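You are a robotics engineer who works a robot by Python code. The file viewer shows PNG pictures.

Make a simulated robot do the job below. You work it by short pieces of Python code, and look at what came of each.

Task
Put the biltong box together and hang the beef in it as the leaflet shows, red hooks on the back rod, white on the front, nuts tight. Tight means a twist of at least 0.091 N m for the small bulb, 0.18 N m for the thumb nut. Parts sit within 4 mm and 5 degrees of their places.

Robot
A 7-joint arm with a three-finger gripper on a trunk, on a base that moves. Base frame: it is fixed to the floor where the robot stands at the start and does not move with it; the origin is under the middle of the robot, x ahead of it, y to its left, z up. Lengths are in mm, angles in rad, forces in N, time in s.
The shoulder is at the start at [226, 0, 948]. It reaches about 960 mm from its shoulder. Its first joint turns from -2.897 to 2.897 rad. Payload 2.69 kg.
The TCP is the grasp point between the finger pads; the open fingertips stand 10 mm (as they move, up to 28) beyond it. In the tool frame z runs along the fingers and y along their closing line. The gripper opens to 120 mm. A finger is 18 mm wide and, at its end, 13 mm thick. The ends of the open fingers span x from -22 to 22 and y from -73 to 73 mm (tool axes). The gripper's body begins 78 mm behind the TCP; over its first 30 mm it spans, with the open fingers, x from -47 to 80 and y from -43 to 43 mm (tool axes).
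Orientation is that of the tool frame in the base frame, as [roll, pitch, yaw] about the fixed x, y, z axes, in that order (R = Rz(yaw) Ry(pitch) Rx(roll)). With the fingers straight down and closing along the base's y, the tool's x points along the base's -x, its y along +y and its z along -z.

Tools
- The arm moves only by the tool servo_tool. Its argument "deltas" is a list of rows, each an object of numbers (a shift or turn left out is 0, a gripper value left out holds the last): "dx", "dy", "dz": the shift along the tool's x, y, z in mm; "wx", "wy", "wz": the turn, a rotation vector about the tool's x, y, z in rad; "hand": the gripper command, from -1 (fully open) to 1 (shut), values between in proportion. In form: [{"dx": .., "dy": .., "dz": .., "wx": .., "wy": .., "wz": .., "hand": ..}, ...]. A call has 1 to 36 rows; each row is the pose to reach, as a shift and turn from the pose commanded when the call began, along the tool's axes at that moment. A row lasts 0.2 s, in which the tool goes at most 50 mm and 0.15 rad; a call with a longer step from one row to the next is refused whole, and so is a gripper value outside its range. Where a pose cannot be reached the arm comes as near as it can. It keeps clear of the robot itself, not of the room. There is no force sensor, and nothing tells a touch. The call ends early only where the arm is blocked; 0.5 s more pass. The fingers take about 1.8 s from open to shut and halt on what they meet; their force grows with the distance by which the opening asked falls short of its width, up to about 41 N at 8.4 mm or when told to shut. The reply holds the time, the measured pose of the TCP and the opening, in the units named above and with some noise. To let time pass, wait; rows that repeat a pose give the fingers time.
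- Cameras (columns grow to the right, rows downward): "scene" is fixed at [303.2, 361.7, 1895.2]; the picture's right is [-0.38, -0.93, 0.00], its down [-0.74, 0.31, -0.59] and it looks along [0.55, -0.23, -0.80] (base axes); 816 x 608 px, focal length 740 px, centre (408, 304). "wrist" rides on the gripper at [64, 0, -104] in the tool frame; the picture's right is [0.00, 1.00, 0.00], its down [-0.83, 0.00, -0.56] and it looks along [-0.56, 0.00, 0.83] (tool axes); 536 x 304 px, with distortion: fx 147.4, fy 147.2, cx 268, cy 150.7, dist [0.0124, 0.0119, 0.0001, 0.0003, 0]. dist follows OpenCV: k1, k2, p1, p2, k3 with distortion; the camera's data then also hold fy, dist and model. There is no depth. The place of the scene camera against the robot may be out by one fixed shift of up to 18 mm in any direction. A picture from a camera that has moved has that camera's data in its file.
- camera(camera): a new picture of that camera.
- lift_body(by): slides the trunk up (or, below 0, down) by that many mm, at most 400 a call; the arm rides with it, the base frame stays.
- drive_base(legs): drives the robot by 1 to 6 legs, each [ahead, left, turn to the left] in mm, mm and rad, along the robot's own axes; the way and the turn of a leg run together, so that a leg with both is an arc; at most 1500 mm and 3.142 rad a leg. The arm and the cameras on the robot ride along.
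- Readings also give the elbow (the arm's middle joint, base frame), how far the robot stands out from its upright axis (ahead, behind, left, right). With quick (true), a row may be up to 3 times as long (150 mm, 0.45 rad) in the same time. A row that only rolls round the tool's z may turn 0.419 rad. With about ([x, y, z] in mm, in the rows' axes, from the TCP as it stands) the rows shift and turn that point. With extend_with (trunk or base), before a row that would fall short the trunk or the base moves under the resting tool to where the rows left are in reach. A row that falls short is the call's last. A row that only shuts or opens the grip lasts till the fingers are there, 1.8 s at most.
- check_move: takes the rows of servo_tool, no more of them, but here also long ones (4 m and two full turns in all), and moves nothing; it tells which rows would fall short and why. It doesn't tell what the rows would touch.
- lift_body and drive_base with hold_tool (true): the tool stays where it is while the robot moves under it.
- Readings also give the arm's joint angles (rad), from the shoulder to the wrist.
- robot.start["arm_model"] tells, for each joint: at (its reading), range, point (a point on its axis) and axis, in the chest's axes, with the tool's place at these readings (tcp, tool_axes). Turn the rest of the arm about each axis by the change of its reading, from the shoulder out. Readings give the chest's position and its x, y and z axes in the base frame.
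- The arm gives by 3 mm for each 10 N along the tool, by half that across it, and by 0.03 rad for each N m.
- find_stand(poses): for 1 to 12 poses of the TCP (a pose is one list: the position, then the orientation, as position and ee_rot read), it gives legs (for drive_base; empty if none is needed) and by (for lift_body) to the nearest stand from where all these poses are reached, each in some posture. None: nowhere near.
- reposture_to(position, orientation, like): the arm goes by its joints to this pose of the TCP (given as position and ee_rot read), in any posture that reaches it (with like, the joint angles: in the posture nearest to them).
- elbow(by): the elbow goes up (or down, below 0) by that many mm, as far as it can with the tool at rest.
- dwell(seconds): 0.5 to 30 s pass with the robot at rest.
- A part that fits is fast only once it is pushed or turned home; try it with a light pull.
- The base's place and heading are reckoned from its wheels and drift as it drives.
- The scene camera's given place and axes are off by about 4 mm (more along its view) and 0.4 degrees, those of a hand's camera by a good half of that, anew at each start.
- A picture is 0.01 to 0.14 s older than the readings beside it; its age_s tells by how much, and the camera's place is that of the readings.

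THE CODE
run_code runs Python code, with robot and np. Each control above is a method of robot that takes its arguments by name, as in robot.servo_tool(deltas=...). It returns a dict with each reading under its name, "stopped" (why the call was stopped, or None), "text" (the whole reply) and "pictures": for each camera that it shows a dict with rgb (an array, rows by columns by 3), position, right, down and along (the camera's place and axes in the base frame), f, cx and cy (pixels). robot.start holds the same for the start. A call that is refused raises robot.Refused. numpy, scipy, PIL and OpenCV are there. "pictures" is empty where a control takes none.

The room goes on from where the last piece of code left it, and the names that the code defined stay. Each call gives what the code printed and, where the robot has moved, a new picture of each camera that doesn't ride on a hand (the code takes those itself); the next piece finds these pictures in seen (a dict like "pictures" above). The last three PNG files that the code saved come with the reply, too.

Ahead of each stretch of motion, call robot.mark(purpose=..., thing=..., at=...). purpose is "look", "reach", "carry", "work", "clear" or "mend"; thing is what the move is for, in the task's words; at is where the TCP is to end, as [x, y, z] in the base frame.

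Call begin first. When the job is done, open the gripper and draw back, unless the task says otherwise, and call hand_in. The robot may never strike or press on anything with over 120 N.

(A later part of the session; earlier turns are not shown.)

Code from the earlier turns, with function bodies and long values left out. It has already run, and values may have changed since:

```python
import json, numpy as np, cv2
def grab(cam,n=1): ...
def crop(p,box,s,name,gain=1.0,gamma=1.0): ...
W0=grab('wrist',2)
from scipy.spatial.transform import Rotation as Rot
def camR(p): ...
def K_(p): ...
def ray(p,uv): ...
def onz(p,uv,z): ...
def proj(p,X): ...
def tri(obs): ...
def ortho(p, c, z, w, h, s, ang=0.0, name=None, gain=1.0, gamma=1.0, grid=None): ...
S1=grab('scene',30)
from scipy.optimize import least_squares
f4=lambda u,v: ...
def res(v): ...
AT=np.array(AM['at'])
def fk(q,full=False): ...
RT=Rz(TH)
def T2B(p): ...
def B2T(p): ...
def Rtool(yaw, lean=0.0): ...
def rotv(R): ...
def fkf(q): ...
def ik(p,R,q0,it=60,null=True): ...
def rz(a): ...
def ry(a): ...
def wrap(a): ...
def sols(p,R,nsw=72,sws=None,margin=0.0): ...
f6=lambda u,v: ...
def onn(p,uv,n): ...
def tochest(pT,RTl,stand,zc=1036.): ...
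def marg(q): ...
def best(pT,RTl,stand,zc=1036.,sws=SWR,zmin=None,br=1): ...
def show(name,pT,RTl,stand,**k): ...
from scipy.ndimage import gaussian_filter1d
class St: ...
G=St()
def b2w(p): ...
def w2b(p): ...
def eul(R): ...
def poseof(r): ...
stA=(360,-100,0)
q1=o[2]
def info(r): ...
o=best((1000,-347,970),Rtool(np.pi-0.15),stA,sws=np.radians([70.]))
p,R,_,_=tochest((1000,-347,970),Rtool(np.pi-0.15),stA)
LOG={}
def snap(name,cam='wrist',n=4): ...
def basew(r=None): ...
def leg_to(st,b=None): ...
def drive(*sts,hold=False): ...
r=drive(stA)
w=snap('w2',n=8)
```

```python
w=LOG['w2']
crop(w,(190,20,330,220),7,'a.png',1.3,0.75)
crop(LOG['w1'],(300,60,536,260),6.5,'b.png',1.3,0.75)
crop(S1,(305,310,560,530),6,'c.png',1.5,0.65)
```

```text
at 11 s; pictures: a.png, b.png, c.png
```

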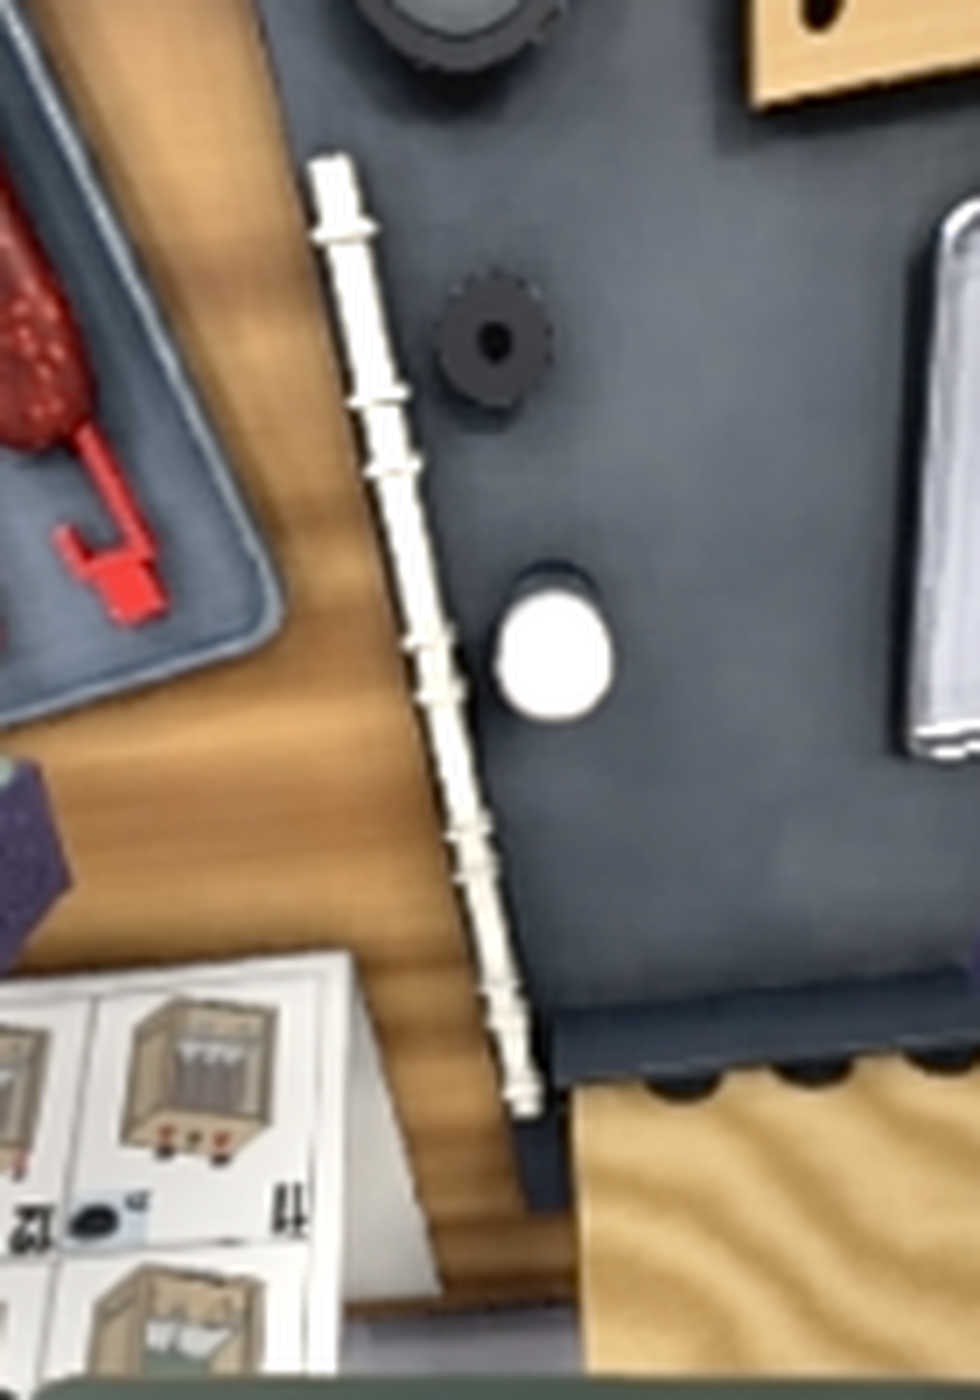

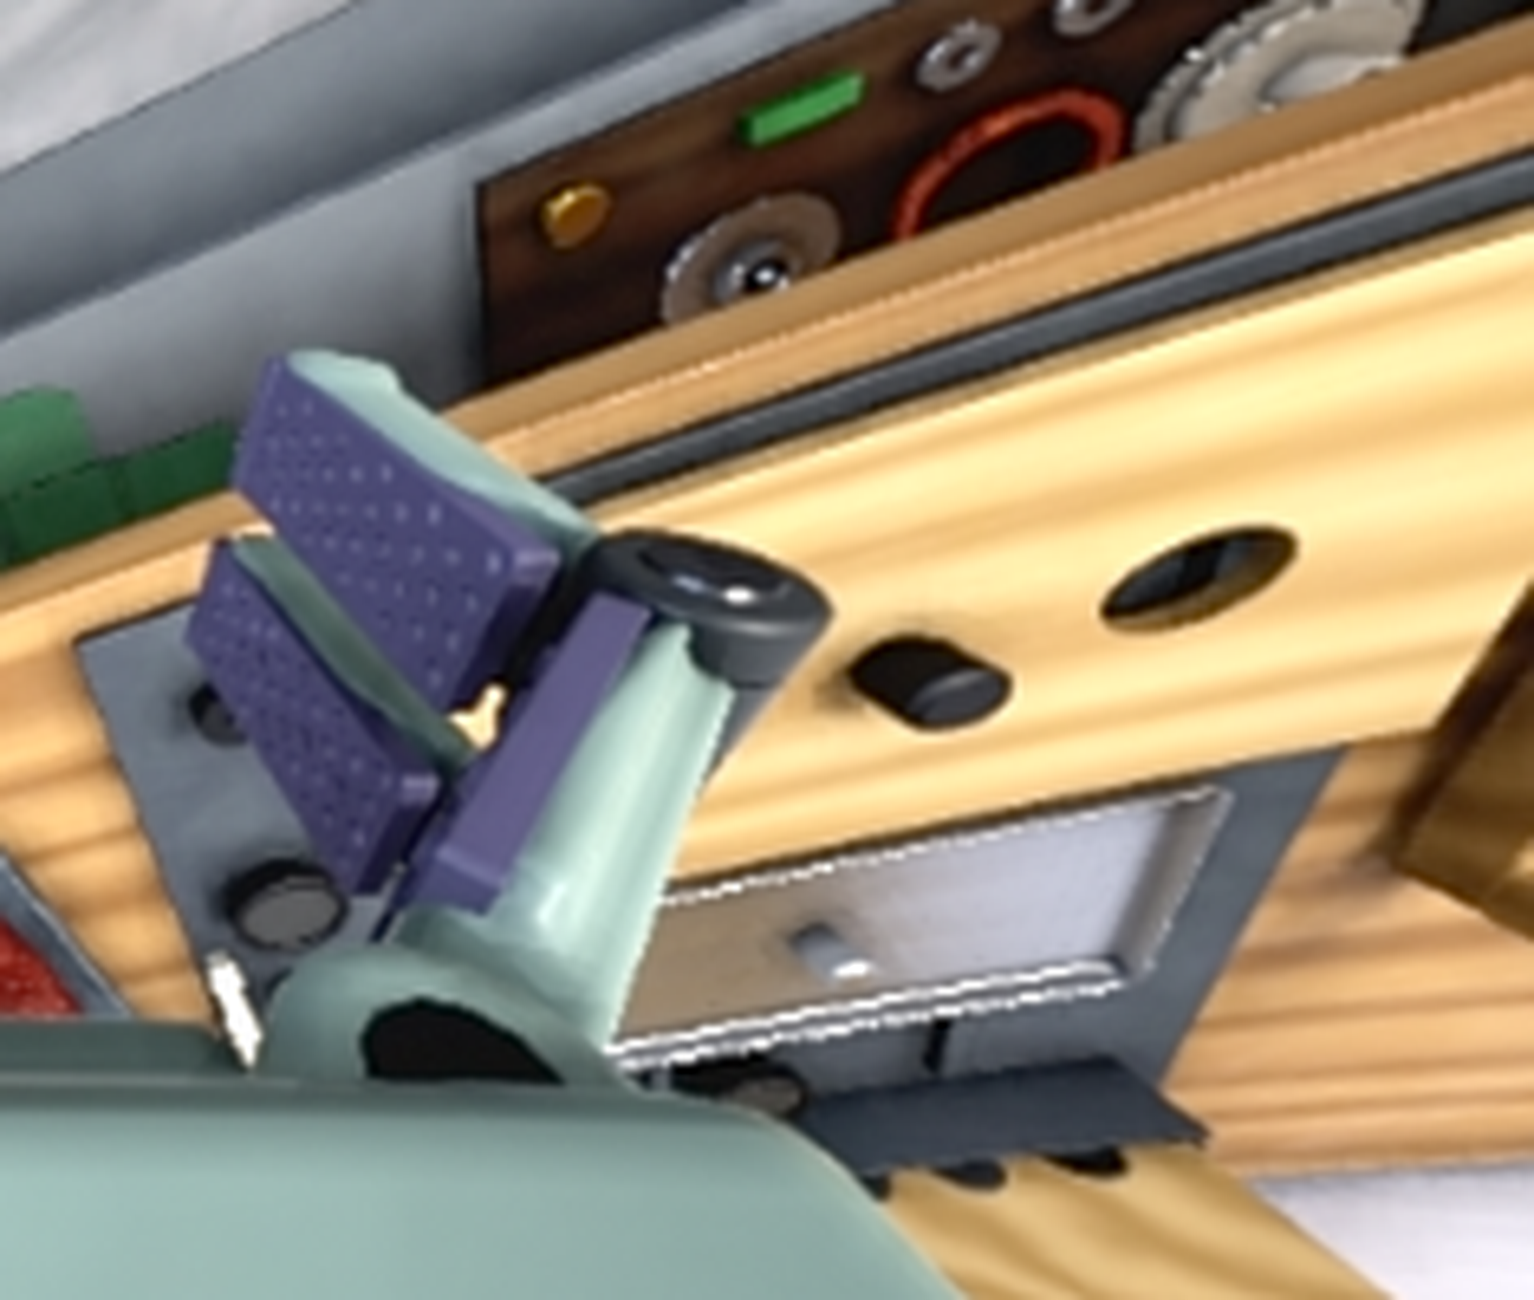

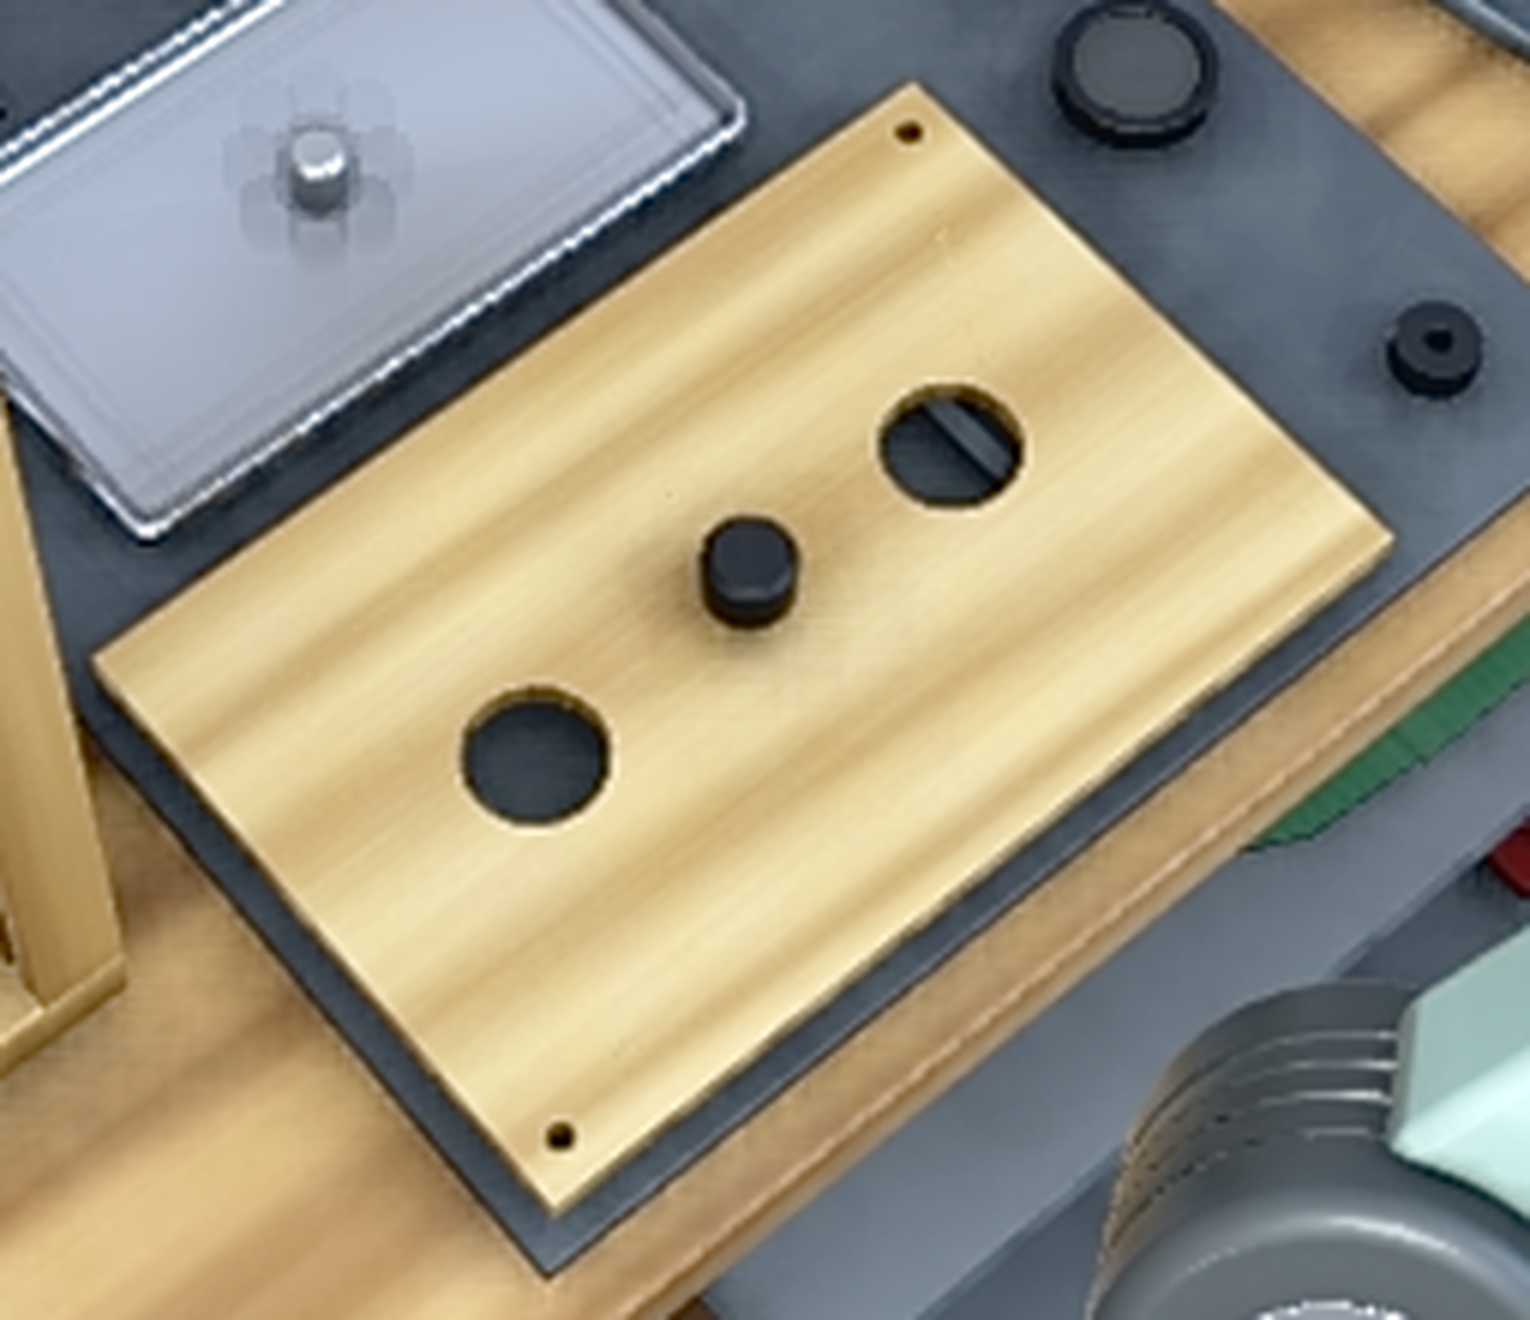

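```python
w=LOG['w2']; p,R=poseof(G.last)
print(R.T@(w['position']-p), (R.T@camR(w)).round(4))
p0,R0_=poseof(robot.start); w0=robot.start['pictures']['wrist']
print(R0_.T@(w0['position']-p0), (R0_.T@camR(w0)).round(4)); print(w0['position'],W0['position'])
import time
a=robot.camera(camera='wrist')['pictures']['wrist']; time.sleep(0.3); b=robot.camera(camera='wrist')['pictures']['wrist']; print(a['position'],b['position'],w['position'],a['age_s'],b['age_s'],np.abs(a['rgb'].astype(int)-b['rgb']).mean())
np.set_printoptions(precision=3,suppress=True,linewidth=170)
f7=lambda u,v:(190+u/7,20+v/7)
for nm,a,b in [('bulb',(443.4,267),f7(554,654)),('nut',(468.8,294.6),f7(495,342)),('lidc',(305+913/6,310+83/6),f7(756,106)),('lidhole',(305+908/6,310+132/6),(922/3,62/3)),('knob',(305+318/6,310+152/6),(1184/3,254/3)),('leaf',(439.5,226),f7(349,953)),('rodend',(495.2,301),f7(329,157))]:
    X,e=tri([(S1,a),(w,b)]); print(nm,b2w(X).round(1),e)
```

```text
[  63.98   -0.98 -101.9 ] [[ 0.   -0.83 -0.56]
 [ 1.    0.    0.  ]
 [-0.   -0.56  0.83]]
[  64.91    0.72 -102.97] [[ 0.01 -0.83 -0.56]
 [ 1.    0.    0.  ]
 [-0.   -0.56  0.83]]
[ 380.6 -168.9 1159.9] [ 380.6 -168.9 1159.9]
[1006.5  -53.5 1072.8] [1006.5  -53.5 1072.8] [1006.5  -53.5 1072.8] 0.041 0.041 6.936415782927468
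bulb [1038.9 -358.4  810.7] [array([0.2, 0.1]), array([0.1, 0.2])]
nut [ 968.2 -361.2  794.2] [array([0.5, 0.1]), array([0.4, 0.4])]
lidc [ 933.4 -299.7  793.8] [array([-0.2, -0. ]), array([-0.1, -0.2])]
lidhole [ 920.1 -286.2  795. ] [array([0., 0.]), array([0., 0.])]
knob [1025.2 -143.3  800.1] [array([-0.6, -0.5]), array([-0.2, -0.8])]
leaf [1158.9 -453.9  758.2] [array([-0.1, -0.2]), array([-0. , -0.2])]
rodend [ 928.2 -391.1  790.6] [array([ 0.3, -0. ]), array([0.4, 0.2])]
at 11 s; pictures: none, as the robot has not moved
```

```python
PAIRS=[]
def wpose(r=None):
    p,R=poseof(r or G.last); return b2w(p),G.Rw@R
def cmdw():
    if G.cmd is None: G.cmd=poseof(G.last)
    return b2w(G.cmd[0]),G.Rw@G.cmd[1]
def h_of(wd): return float(np.clip(1-wd/60.,-1,1))
def plan(wps,v=40.,w=0.13,blend=25.,ease=True,start=None):
    # wps: list of (p,R[,speed factor]) in table axes -> list of (p,R,u) rows, u = waypoint index as float
    p0,R0w=start or cmdw()
    P=[np.array(p0)];Q=[R0w];F=[]
    for x in wps:
        P.append(np.array(x[0],float) if x[0] is not None else P[-1]); Q.append(x[1] if len(x)>1 and x[1] is not None else Q[-1]); F.append(x[2] if len(x)>2 else 1.)
    dp=[];dq=[];du=[];df=[]
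    for i in range(len(wps)):
        rv=Rot.from_matrix(Q[i].T@Q[i+1]).as_rotvec(); a=np.linalg.norm(rv)
        L=max(np.linalg.norm(P[i+1]-P[i]),a*v/w,1.); n=int(np.ceil(L))
        s=np.arange(n)/n
        dp.append(P[i]+s[:,None]*(P[i+1]-P[i])); dq.append((Rot.from_matrix(Q[i])*Rot.from_rotvec(s[:,None]*rv)).as_quat()); du.append(i+s); df.append(np.full(n,F[i]))
    dp=np.vstack(dp+[P[-1][None]]); dq=np.vstack(dq+[Rot.from_matrix(Q[-1]).as_quat()[None]]); du=np.concatenate(du+[[len(wps)]]); df=np.concatenate(df+[[F[-1]]])
    for i in range(1,len(dq)):
        if dq[i]@dq[i-1]<0: dq[i]*=-1
    if blend>0 and len(wps)>1:
        sg=blend/2.; k=min(int(4*sg),len(dp)-1)
        def sm(a):
            e=np.vstack([2*a[0]-a[k:0:-1],a,2*a[-1]-a[-2:-k-2:-1]]); o=gaussian_filter1d(e,sg,axis=0,truncate=max(k,1)/sg)[k:len(e)-k]; o[0]=a[0];o[-1]=a[-1]; return o
        dp=sm(dp); dq=sm(dq); dq/=np.linalg.norm(dq,axis=1)[:,None]
    rq=Rot.from_quat(dq); da=(rq[:-1].inv()*rq[1:]).magnitude()
    dt=np.maximum(np.linalg.norm(np.diff(dp,axis=0),axis=1)/v,da/w)/df[:-1]+1e-6
    T=np.r_[0,np.cumsum(dt)]; tot=T[-1]
    if ease:
        ta=min(2.,np.sqrt(2*tot)); N=int(np.ceil(tot+ta)) if tot>ta else int(np.ceil(2*ta))
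        N=max(N,1); ta=min(ta,N/2); vv=tot/(N-ta); tt=np.arange(1,N+1.)
        ss=np.where(tt<ta,vv*tt**2/2/ta,np.where(tt>N-ta,tot-vv*(N-tt)**2/2/ta,vv*(tt-ta/2)))
    else:
        N=max(1,int(np.ceil(tot))); ss=np.arange(1,N+1)*tot/N
    idx=np.interp(ss,T,np.arange(len(T))); out=[]
    for x in idx:
        i=min(int(x),len(T)-2); f=x-i; q=dq[i]*(1-f)+dq[i+1]*f
        out.append((dp[i]*(1-f)+dp[i+1]*f,Rot.from_quat(q).as_matrix(),du[i]*(1-f)+du[i+1]*f))
    return out
def torows(pl,hands,start):
    p0,R0w=start; rows=[]
    for (p,R,u),h in zip(pl,hands):
        d=R0w.T@(p-p0); rv=Rot.from_matrix(R0w.T@R).as_rotvec()
        row=dict(dx=float(d[0]),dy=float(d[1]),dz=float(d[2]),wx=float(rv[0]),wy=float(rv[1]),wz=float(rv[2]))
        if h is not None: row['hand']=float(h)
        rows.append(row)
    return rows
def check(wps,**k):
    pl=plan(wps,**k); step=int(np.ceil(len(pl)/36)); pl2=pl[::-1][::step][::-1]
    return len(pl),robot.check_move(deltas=torows(pl2,[None]*len(pl2),cmdw()))['text']
def run(pl,hands,quiet=False,**kw):
    i=0
    while i<len(pl):
        n=len(pl)-i; n=n if n<=36 else int(np.ceil(n/np.ceil(n/36)))
        r=robot.servo_tool(deltas=torows(pl[i:i+n],hands[i:i+n],cmdw()),**kw); i+=n
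        G.last=r; G.cmd=(w2b(pl[i-1][0]),G.Rw.T@pl[i-1][1])
        if r['stopped'] or 'short' in r['text']:
            print('!!',r['text']); G.cmd=None; break
    hs=[h for h in hands[:i] if h is not None]
    if hs: G.hand=hs[-1]
    if not quiet:
        info(r)
        if G.cmd is not None:
            p,R=poseof(r); print('   meas-cmd',(G.Rw@(p-G.cmd[0])).round(1),(G.Rw@Rot.from_matrix(R@G.cmd[1].T).as_rotvec()).round(3))
    return r
def go(wps,width=None,at=0.,force=False,**k):
    pl=plan(wps,**k)
    if not force:
        n,t=check(wps,**k)
        if 'short' in t and 'none' not in t.lower()[:30]: print('CHECK',t); raise RuntimeError('check failed')
    return run(pl,[h_of(width) if (width is not None and u>=at) else None for _,_,u in pl])
def grip(width,extra=0):
    r=robot.servo_tool(deltas=[{'hand':h_of(width)}]*(1+extra)); G.hand=h_of(width); info(r); return r
Xb=b2w(onz(w,f7(554,654),825)); print(Xb)
print(check([((Xb[0],Xb[1],890),Rtool(np.pi-0.15))]))
```

```text
[1033.506 -357.913  825.   ]
(5, 'every row is in reach')
at 11 s; pictures: scene
```

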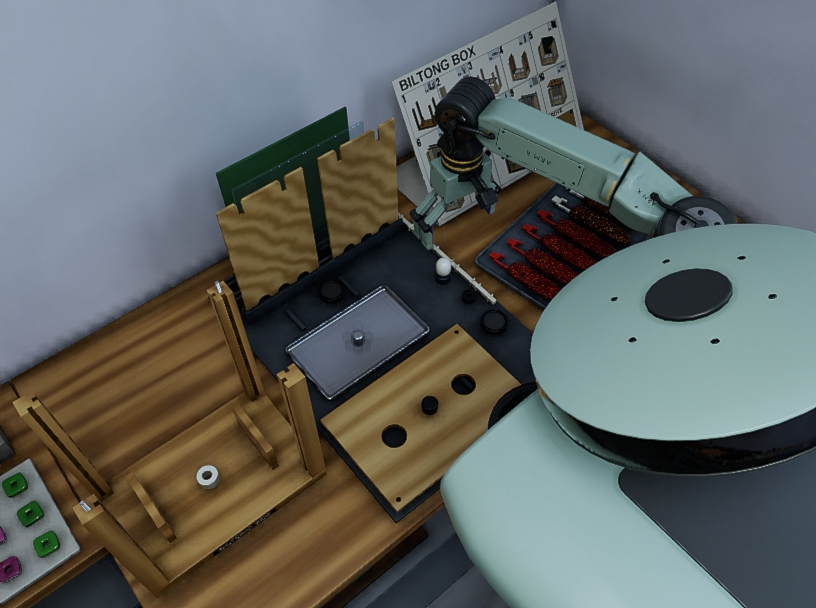

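```python
r=go([((Xb[0],Xb[1],885),Rtool(np.pi-0.15))],width=52,v=30)
w=snap('w3',n=6); PAIRS.append((poseof(r),w)); crop(w,(0,0,536,304),3,'a.png')
p,R=poseof(r); print(R.T@(w['position']-p))
```

```text
t=12.0 stop=None TCP(w)=[1033.6 -357.   882.9] zax=[-0.003  0.002 -1.   ] yaw=2.988 grip=51.8 q=[ 1.419  1.824 -1.557  1.768 -1.316  1.538 -2.651] elbow(w)=[ 682. -446. 1123.] chestz=1034 base=[384.4, 9.2, 0.286]
   meas-cmd [ 0.1  0.9 -2.1] [ 0.002  0.003 -0.004]
[  64.381   -1.925 -103.811]
at 12 s; pictures: scene, a.png
```

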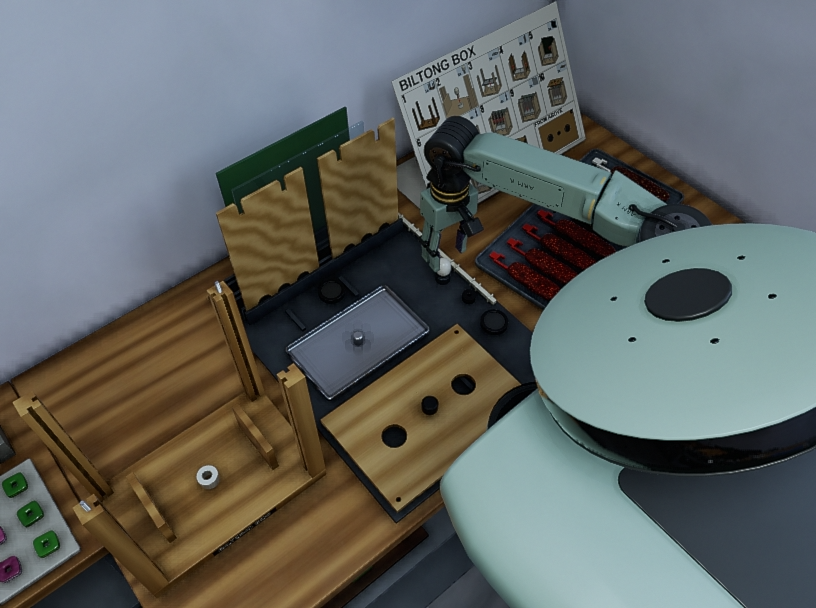

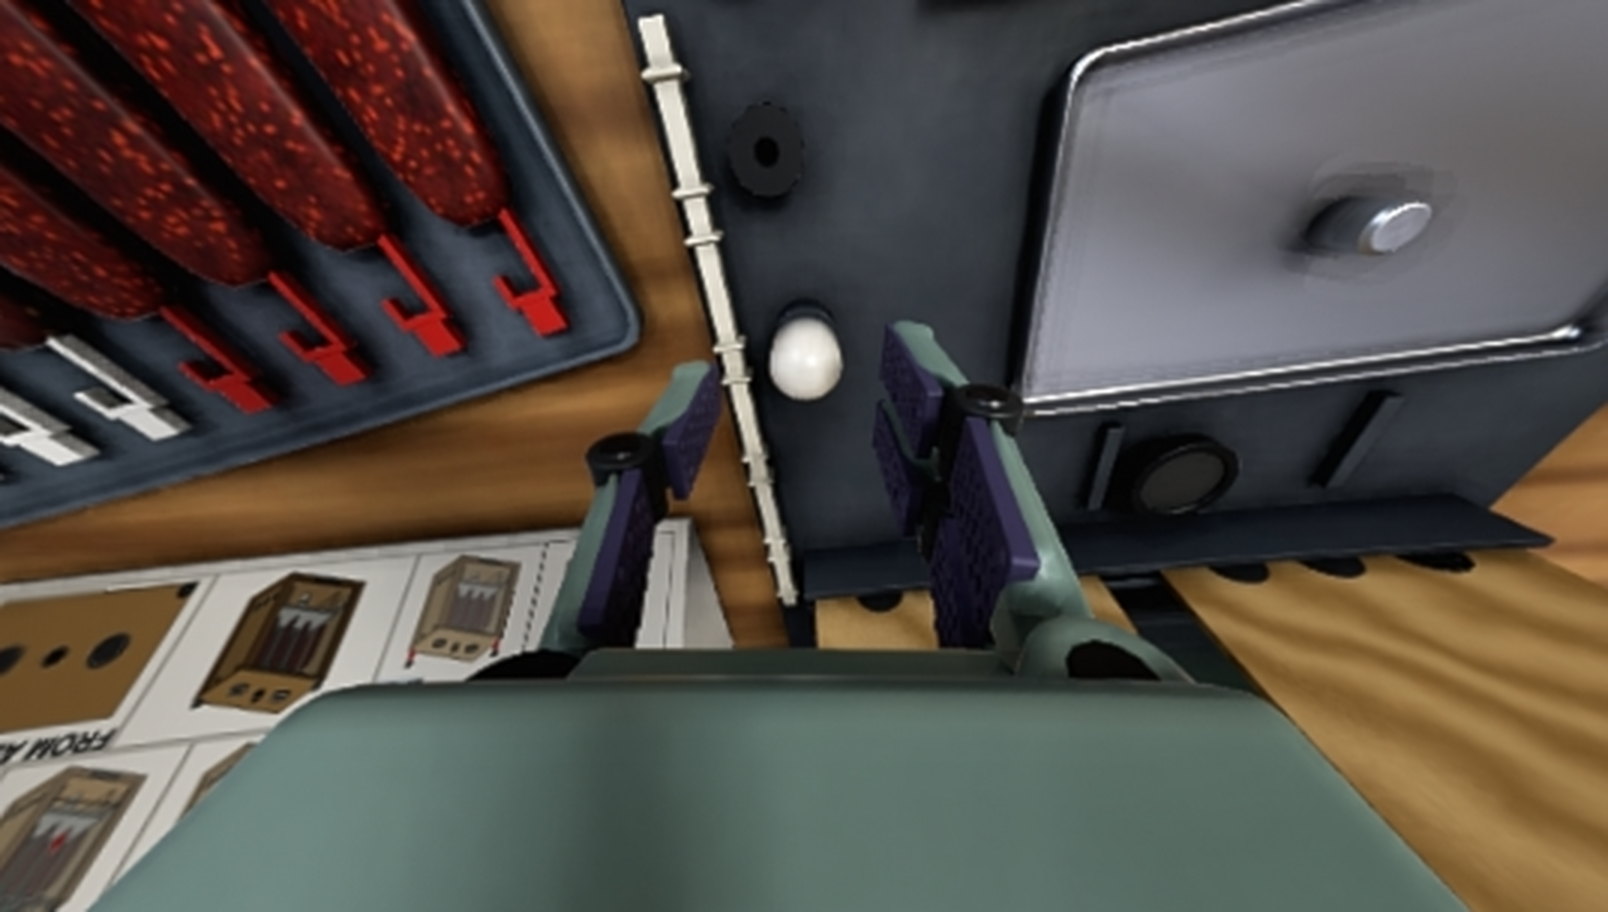

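```python
for nm,p_ in (('w0',W0),('s0',S1)):
    p_.update(cam='wrist' if nm=='w0' else 'scene',Rw=RT.T.copy(),tw=np.zeros(3),drive=0); LOG[nm]=p_
G.cal=dict(sc=np.zeros(6),wr=np.zeros(6),drv={0:np.zeros(3),1:np.zeros(3)})
def drvT(d):  # (dn,dt,dh) about the point (900,0) -> Rw,tw
    Rd=rz(d[2]); c=np.array([900,0,0.]); return Rd@RT.T, c-Rd@c+np.array([d[0],d[1],0])
def W(p,cal=None,dp=None):
    # picture with its camera put into table axes, calibration applied
    cal=cal or G.cal; q=dict(p); R=camR(p); o=np.array(p['position'],float)
    if p['cam']=='scene':
        R=RT.T@R; o=RT.T@o+cal['sc'][:3]; R=R@cv2.Rodrigues(cal['sc'][3:])[0]
    else:
        o=o+R@cal['wr'][:3]; R=R@cv2.Rodrigues(cal['wr'][3:])[0]
        Rw,tw=drvT(cal['drv'][p['drive']]); o=Rw@o+tw; R=Rw@R
    if dp is not None: o=o+dp[:3]; R=cv2.Rodrigues(dp[3:])[0]@R
    q['position']=o; q['right'],q['down'],q['along']=R.T
    return q
t3=lambda u,v:(u/3,v/3); g65=lambda u,v:(300+u/6.5,60+v/6.5); s6=lambda u,v:(305+u/6,310+v/6); b6=lambda u,v:(460+u/6,140+v/6)
OB={
'nut1':dict(w2=f7(495,342),w3=t3(766,151),s0=(468.9,294.7)),
'rodend':dict(w2=f7(329,157),w3=t3(651,16),s0=(495.1,301.5)),
'tknob':dict(w2=t3(1184,254),w3=t3(1404,226),s0=s6(318,152),w1=g65(853,967)),
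'bulb':dict(w2=f7(554,654),w3=t3(806,358),s0=(443.5,267)),
'leaf':dict(w2=f7(349,953),w3=t3(690,519),s0=(439.5,226)),
'rackbl':dict(w3=t3(1460,494),w1=g65(1110,1060),s0=f6(298,1408)),
'racktl':dict(w3=t3(1552,541),w2=t3(1326,470),w1=g65(1212,1135),s0=f6(275,1330)),
'racktr':dict(w3=t3(803,597),w2=f7(551,1086),s0=f6(1212,770)),
'bar':dict(w3=t3(1392,392),w2=t3(1218,366),s0=f6(627,1432)),
'matfr':dict(w1=g65(75,637),w0=(672/2.5,473/2.5),s0=(579,375)),
'lidbr':dict(w2=f7(756,106),s0=s6(913,83)),
'lidh':dict(w2=t3(922,62),s0=s6(908,132)),
'lidfr':dict(w0=(739/2.5,469/2.5),s0=s6(1395,538)),
'lknob':dict(w1=g65(965,695),s0=s6(750,558)),
'lidv':dict(w1=g65(1200,579),s0=s6(536,756)),
'sock':dict(w0=(200+1103/4.5,150+268/4.5),s0=f4(828,860)),
'nut2':dict(w0=(200+372/4.5,150+216/4.5),s0=s6(1437,341)),
'cap1':dict(w3=t3(1183,477),s0=f6(787,1196)),
'cap2':dict(w2=t3(765,14),w1=g65(290,910),s0=s6(1136,68)),
'r1':dict(w2=t3(630,322),w3=t3(553,333),s0=b6(188,680)),
'r4':dict(w2=t3(423,381),w3=t3(259,409),s0=b6(474,430)),
'w1':dict(w2=t3(363,402),w3=t3(172,436),s0=b6(560,345)),
}
def ba(OB,zfix={},drives=(0,),verbose=True):
    names=list(OB); X0=np.array([tri([(W(LOG[k]),uv) for k,uv in OB[n].items()])[0] for n in names])
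    def unpack(v):
        cal=dict(sc=v[:6]*[1,1,1,1e-3,1e-3,1e-3],wr=v[6:12]*[1,1,1,1e-3,1e-3,1e-3],drv=dict(G.cal['drv']))
        for i,d in enumerate(drives): cal['drv'][d]=v[12+3*i:15+3*i]*[1,1,1e-3]
        return cal,v[12+3*len(drives):].reshape(-1,3)
    def res(v):
        cal,X=unpack(v); cams={k:W(LOG[k],cal) for k in set(k for n in names for k in OB[n])}
        r=[(proj(cams[k],x)-uv)/0.4 for n,x in zip(names,X) for k,uv in OB[n].items()]
        r+=[v[:3]/10,v[3:6]/6,v[6:9]/2,v[9:12]/3.5,v[12:12+3*len(drives)]/20]
        for grp in zfix:
            z=np.array([X[names.index(n)][2] for n in grp]); r.append((z-z.mean())/0.5)
        return np.concatenate(r)
    v0=np.r_[G.cal['sc']*[1,1,1,1e3,1e3,1e3],G.cal['wr']*[1,1,1,1e3,1e3,1e3],np.concatenate([G.cal['drv'][d]*[1,1,1e3] for d in drives]),X0.ravel()]
    s=least_squares(res,v0,loss='soft_l1'); cal,X=unpack(s.x)
    C=np.sqrt(np.diag(np.linalg.pinv(s.jac.T@s.jac)))
    if verbose:
        print(s.x[:12+3*len(drives)].round(1)); print(C[:12+3*len(drives)].round(1))
        for i,(n,x) in enumerate(zip(names,X)): print(n,x.round(1),C[12+3*len(drives)+3*i:][:3].round(1),{k:(proj(W(LOG[k],cal),x)-uv).round(1).tolist() for k,uv in OB[n].items()})
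    return cal,dict(zip(names,X))
cal,X=ba(OB,[('lidbr','lidh','lidfr','lidv'),('rackbl','matfr'),('racktl','racktr'),('nut1','nut2'),('cap1','cap2'),('r1','r4','w1')])
```

```text
[ 9.4  2.1 -4.1  1.3  7.9  4.3 -0.4 -0.2 -0.4  0.1  2.2 -5.9  2.6 -6.9  5.9]
[6.6 5.3 5.9 3.7 4.8 3.9 2.  2.  2.  1.9 2.5 3.8 2.3 2.3 2.8]
nut1 [ 966.2 -362.1  800.9] [2.  2.  2.6] {'w2': [-0.1, -0.2], 'w3': [0.1, 0.2], 's0': [0.2, 0.1]}
rodend [ 927.8 -391.9  793.9] [2.1 2.1 2.6] {'w2': [0.1, 0.0], 'w3': [-0.2, -0.0], 's0': [-0.3, 0.1]}
tknob [1023.1 -146.6  806.7] [2.3 2.4 2.4] {'w2': [0.8, -0.0], 'w3': [-0.6, -0.6], 's0': [-0.3, -0.2], 'w1': [0.2, 1.2]}
bulb [1034.5 -358.   821.1] [2.2 2.1 3. ] {'w2': [0.1, -0.0], 'w3': [-0.1, -0.0], 's0': [-0.1, -0.0]}
leaf [1142.7 -445.1  782.7] [3.9 2.9 4.7] {'w2': [0.1, -0.2], 'w3': [-0.1, -0.0], 's0': [-0.1, -0.2]}
rackbl [1179.9  -17.9  784.8] [2.8 2.9 2.4] {'w3': [-0.1, -0.1], 'w1': [0.2, -0.4], 's0': [-0.0, -0.3]}
racktl [1182.8  -18.2  817.3] [2.8 2.8 2.4] {'w3': [0.1, 0.3], 'w2': [-0.0, 0.2], 'w1': [-1.2, -0.1], 's0': [0.0, 1.2]}
racktr [1182.5 -380.2  817.1] [2.6 2.3 2.4] {'w3': [0.1, 0.0], 'w2': [0.1, -0.2], 's0': [0.1, -0.3]}
bar [1105.8  -88.2  788.3] [2.5 2.6 2.4] {'w3': [-0.2, 0.2], 'w2': [0.5, -0.0], 's0': [0.2, 0.1]}
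matfr [ 723.6 -399.6  784.7] [2.4 2.5 2.4] {'w1': [0.4, 0.1], 'w0': [-0.4, -0.1], 's0': [0.1, 0.0]}
lidbr [ 932.8 -301.4  799.8] [2.1 2.1 2.4] {'w2': [-0.1, -0.2], 's0': [-0.3, -0.2]}
lidh [ 919.6 -288.3  800. ] [2.1 2.1 2.4] {'w2': [-0.1, 0.0], 's0': [-0.0, 0.2]}
lidfr [ 730.9 -301.2  799.8] [2.4 2.4 2.5] {'w0': [0.1, 0.9], 's0': [0.1, 0.1]}
lknob [ 832.1 -149.6  823.4] [2.4 2.3 2.4] {'w1': [0.0, -0.0], 's0': [-0.0, -0.0]}
lidv [833.  -74.7 799.9] [2.6 2.5 2.4] {'w1': [-0.0, -0.5], 's0': [-0.1, -0.2]}
sock [959.3 194.2 816.9] [3.5 3.2 3. ] {'w0': [0.0, -0.0], 's0': [0.0, -0.0]}
nut2 [ 768.1 -356.5  800.8] [2.3 2.3 2.7] {'w0': [0.1, 0.1], 's0': [0.1, 0.0]}
cap1 [1138.4 -173.3  799.8] [2.7 2.5 2.5] {'w3': [0.0, 1.3], 's0': [0.3, 0.7]}
cap2 [ 893.6 -356.8  800. ] [2.1 2.1 2.4] {'w2': [0.0, -0.0], 'w1': [-0.2, -0.1], 's0': [-0.1, -0.1]}
r1 [1018.1 -469.8  791.5] [2.2 2.3 2.6] {'w2': [0.3, 0.8], 'w3': [-0.1, -0.4], 's0': [0.0, -0.1]}
r4 [1036.  -622.4  791.7] [2.4 2.8 2.6] {'w2': [0.2, 0.1], 'w3': [0.1, -0.2], 's0': [0.5, -0.1]}
w1 [1045.1 -672.3  791.5] [2.5 3.  2.6] {'w2': [-0.0, 0.1], 'w3': [-0.1, 0.1], 's0': [-0.1, 0.4]}
at 12 s; pictures: none, as the robot has not moved
```

```python
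G.cal=cal; PTS=X
PAIRS.append((poseof(robot.start),W0))
Rc=np.array([[0,1,0],[-0.8305,0,-0.5570],[-0.5570,0,0.8305]]).T
for (p,R),w_ in PAIRS: print(R.T@(w_['position']-p), Rot.from_matrix(Rc.T@R.T@camR(w_)).as_rotvec())
TC=np.array([64.3,0,-103.5])
def toolcam():
    q={k:LOG['w3'][k] for k in ('f','fy','cx','cy','dist')}
    R=Rc@cv2.Rodrigues(G.cal['wr'][3:])[0]; q['position']=TC+Rc@G.cal['wr'][:3]; q['right'],q['down'],q['along']=R.T; return q
def onpl(p,uv,ax,val):
    d=ray(p,uv); o=p['position']; return o+d*(val-o[ax])/d[ax]
crop(LOG['w3'],(190,90,350,220),9,'a.png',1.3,0.7)
crop(S1,(425,245,465,292),25,'b.png',1.,0.8)
tc=toolcam()
for nm,uv,y in [('open near tip',t3(1026,346),60),('open near tip2',t3(1008,402),60),('open far tip',t3(1000,430),60),('open far tip2',t3(987,473),60),('open thumb',t3(586,388),-60),('open thumb2',t3(601,437),-60)]:
    print(nm,onpl(tc,uv,1,y).round(1))
```

```text
[  64.381   -1.925 -103.811] [ 0.002  0.004 -0.005]
[  64.906    0.723 -102.97 ] [-0.     0.004 -0.005]
open near tip [21.8 60.  12.8]
open near tip2 [ 4.4 60.  13.5]
open far tip [-5.1 60.  13.3]
open far tip2 [-21.7  60.   13.4]
open thumb [ 11.2 -60.    7.1]
open thumb2 [ -4.8 -60.    7.3]
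at 12 s; pictures: a.png, b.png
```

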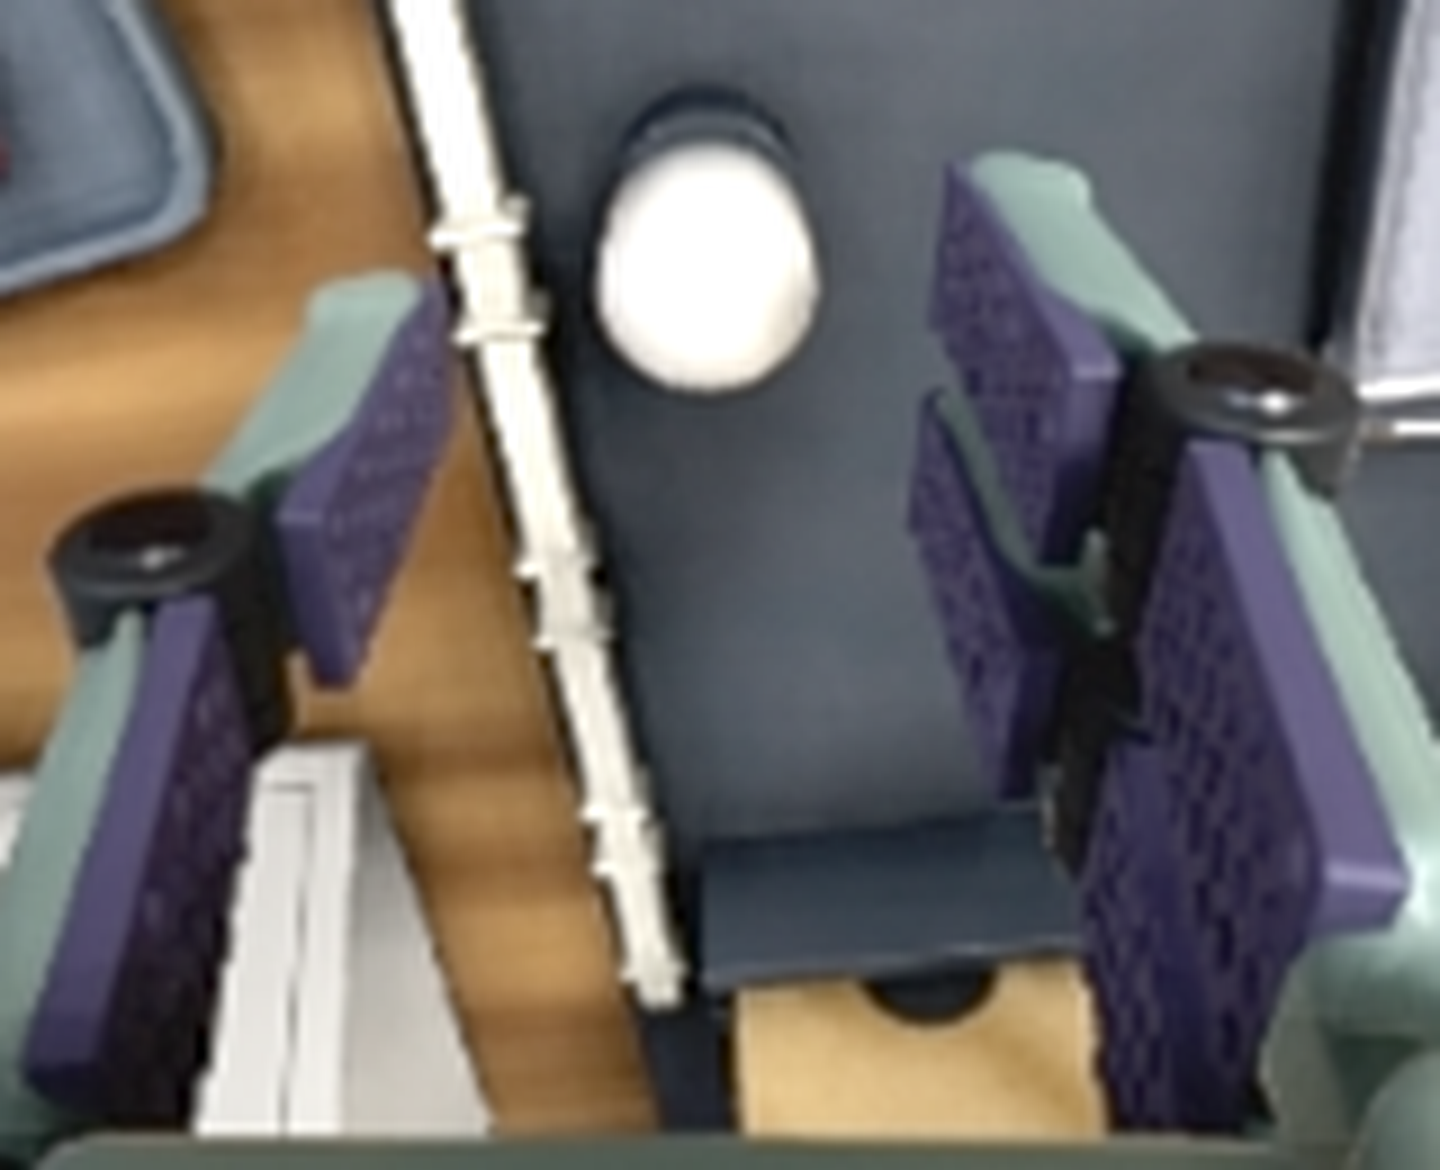

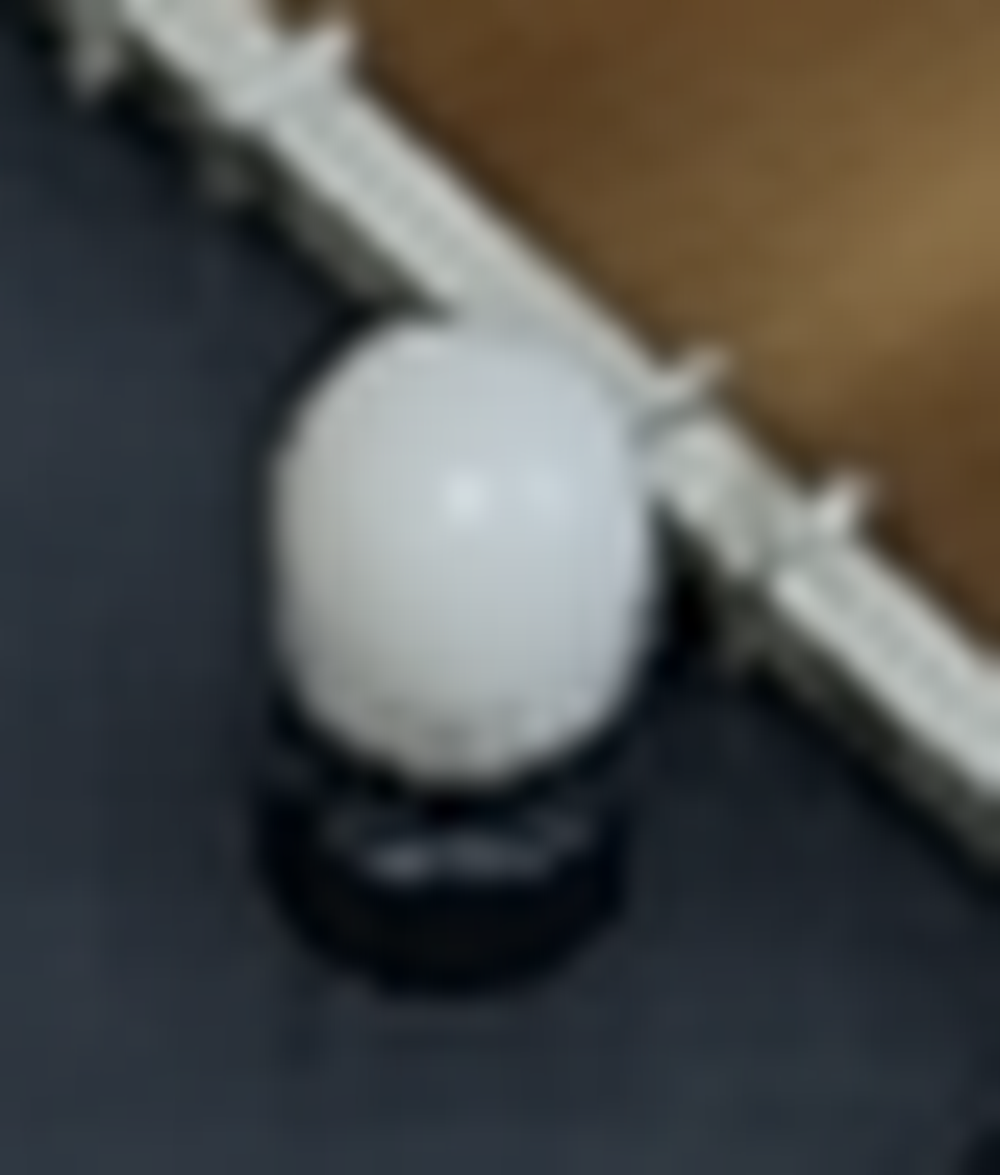

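```python
Rc=Rc@Rot.from_rotvec([0.001,0.004,-0.005]).as_matrix(); u_,_,vt_=np.linalg.svd(Rc); Rc=u_@vt_
TC=np.array([64.3,-0.4,-103.4])
crop(LOG['w2'],(140,105,210,195),14,'a.png',1.3,0.7)
crop(LOG['w2'],(320,105,400,205),14,'b.png',1.3,0.7)
```

```text
at 12 s; pictures: a.png, b.png
```

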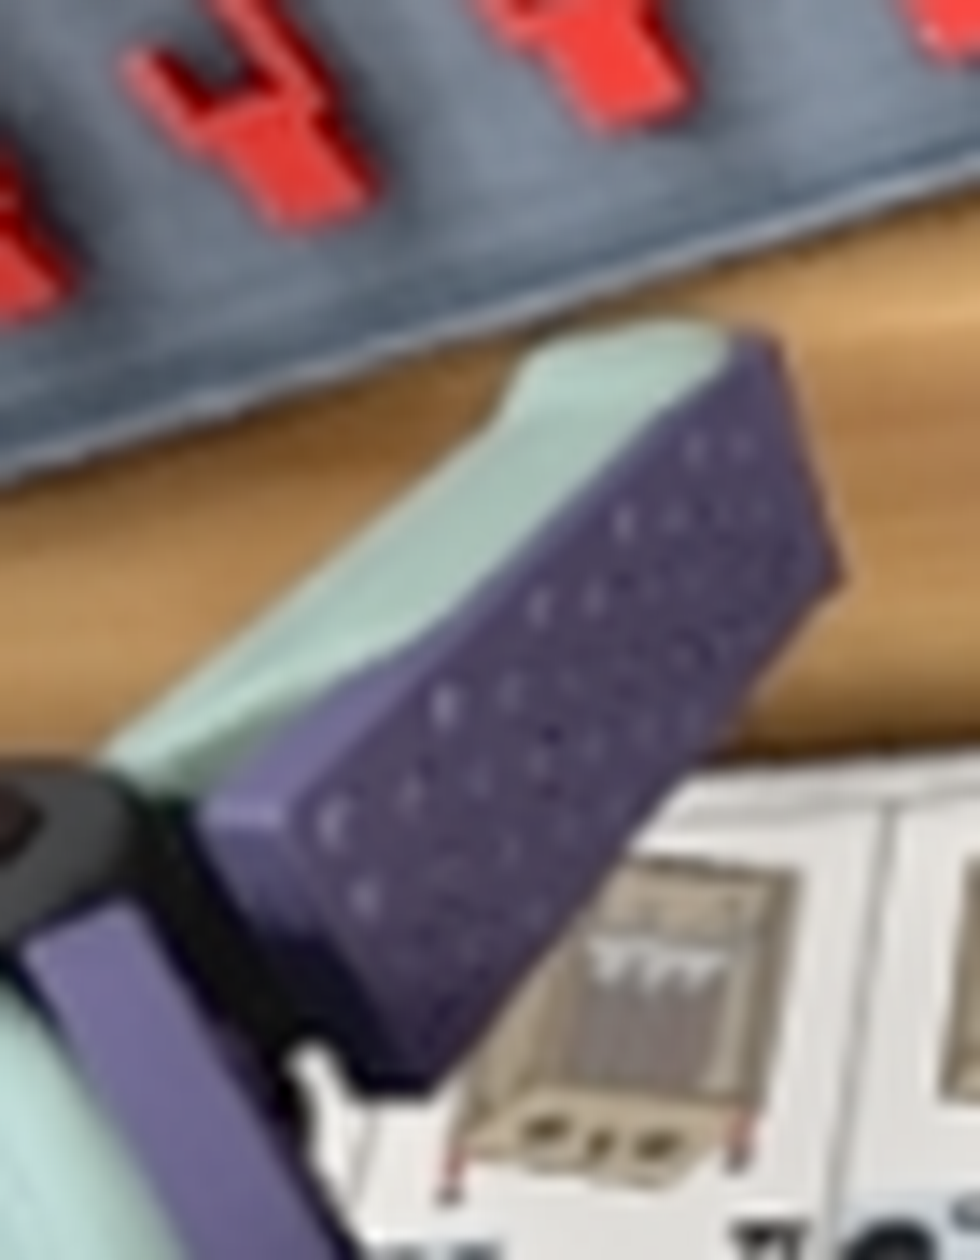

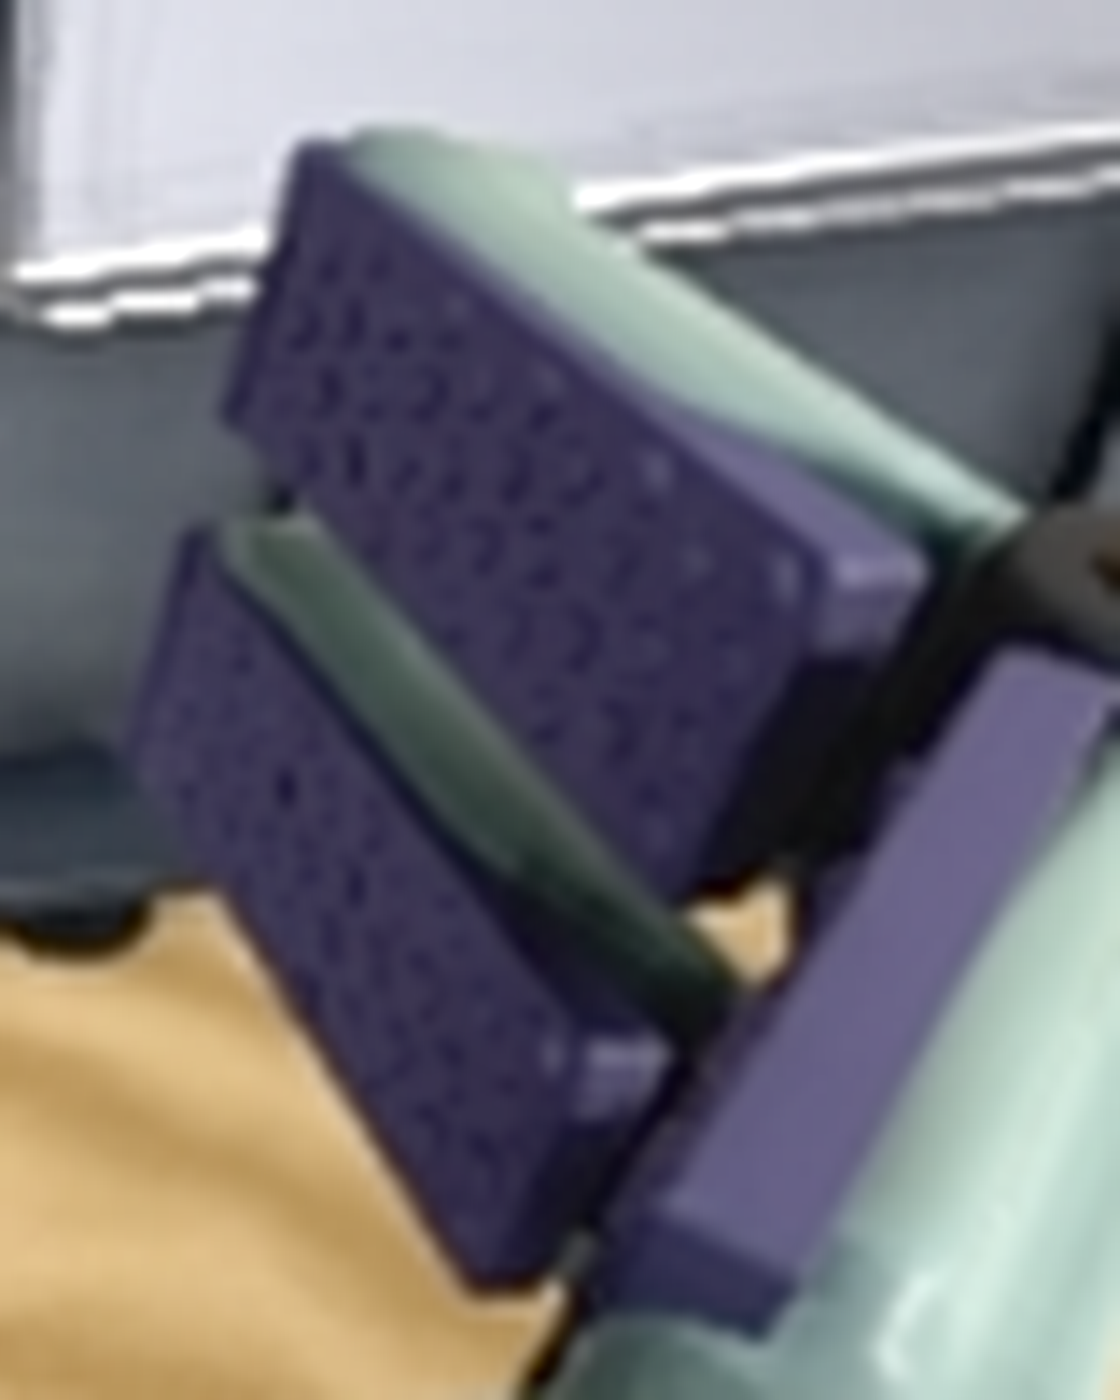

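```python
a14=lambda u,v:(140+u/14,105+v/14); b14=lambda u,v:(320+u/14,105+v/14); c9=lambda u,v:(190+u/9,90+v/9)
# (opening index, finger centre sign, x side, y sign, proximal?)
FO=[(0,0,1,-1,0,a14(778,338)),(0,0,-1,-1,0,a14(845,575)),(0,0,1,-1,1,a14(290,822)),(0,0,-1,-1,1,a14(425,1095)),
    (0,1,1,1,0,b14(298,145)),(0,1,-1,1,0,b14(222,415)),(0,-1,1,1,0,b14(190,530)),(0,-1,-1,1,0,b14(120,750)),(0,1,1,1,1,b14(825,570)),(0,-1,1,1,1,b14(578,1048)),(0,-1,-1,1,1,b14(475,1298)),
    (1,1,1,1,0,c9(950,162)),(1,1,-1,1,0,c9(932,325)),(1,-1,1,1,0,c9(928,400)),(1,-1,-1,1,0,c9(910,522)),(1,1,1,1,1,c9(1072,375)),(1,-1,-1,1,1,c9(1003,795)),(1,0,1,-1,0,c9(440,283)),(1,0,1,-1,1,c9(322,515)),(1,0,-1,-1,1,c9(345,685))]
def fres(v):
    G_=G.cal['wr']; G.cal['wr']=v[:6]*[1,1,1,1e-3,1e-3,1e-3]; tc=toolcam(); G.cal['wr']=G_
    hw,cf,L,z0,z1,g=v[6:]; r=[]
    for o,fc,xs,ys,pr,uv in FO:
        r+=list((proj(tc,[fc*cf+xs*hw,ys*((119.9,51.8)[o]/2+g),(z0,z1)[o]-pr*L])-uv)/0.3)
    return np.r_[r,v[:3]/2,(v[3:6]-G.cal['wr'][3:]*1e3)/3,(z0-9.7)/0.5,g/0.5]
s=least_squares(fres,[0,0,0,0,2,-5,8.5,13,30,10,25,0]); print(s.x,np.sqrt(np.diag(np.linalg.inv(s.jac.T@s.jac))),np.std(s.fun))
print('cam shift in tool',Rc@s.x[:3])
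```

```text
[ 1.07   3.45  -2.819 12.769  3.572 -1.486  8.449 12.911 48.149  9.966 28.067  1.779] [0.276 0.382 0.583 1.985 1.978 0.945 0.071 0.087 0.256 0.486 0.546 0.167] 1.9647811897184266
cam shift in tool [-1.293  1.076 -4.262]
at 12 s; pictures: none, as the robot has not moved
```

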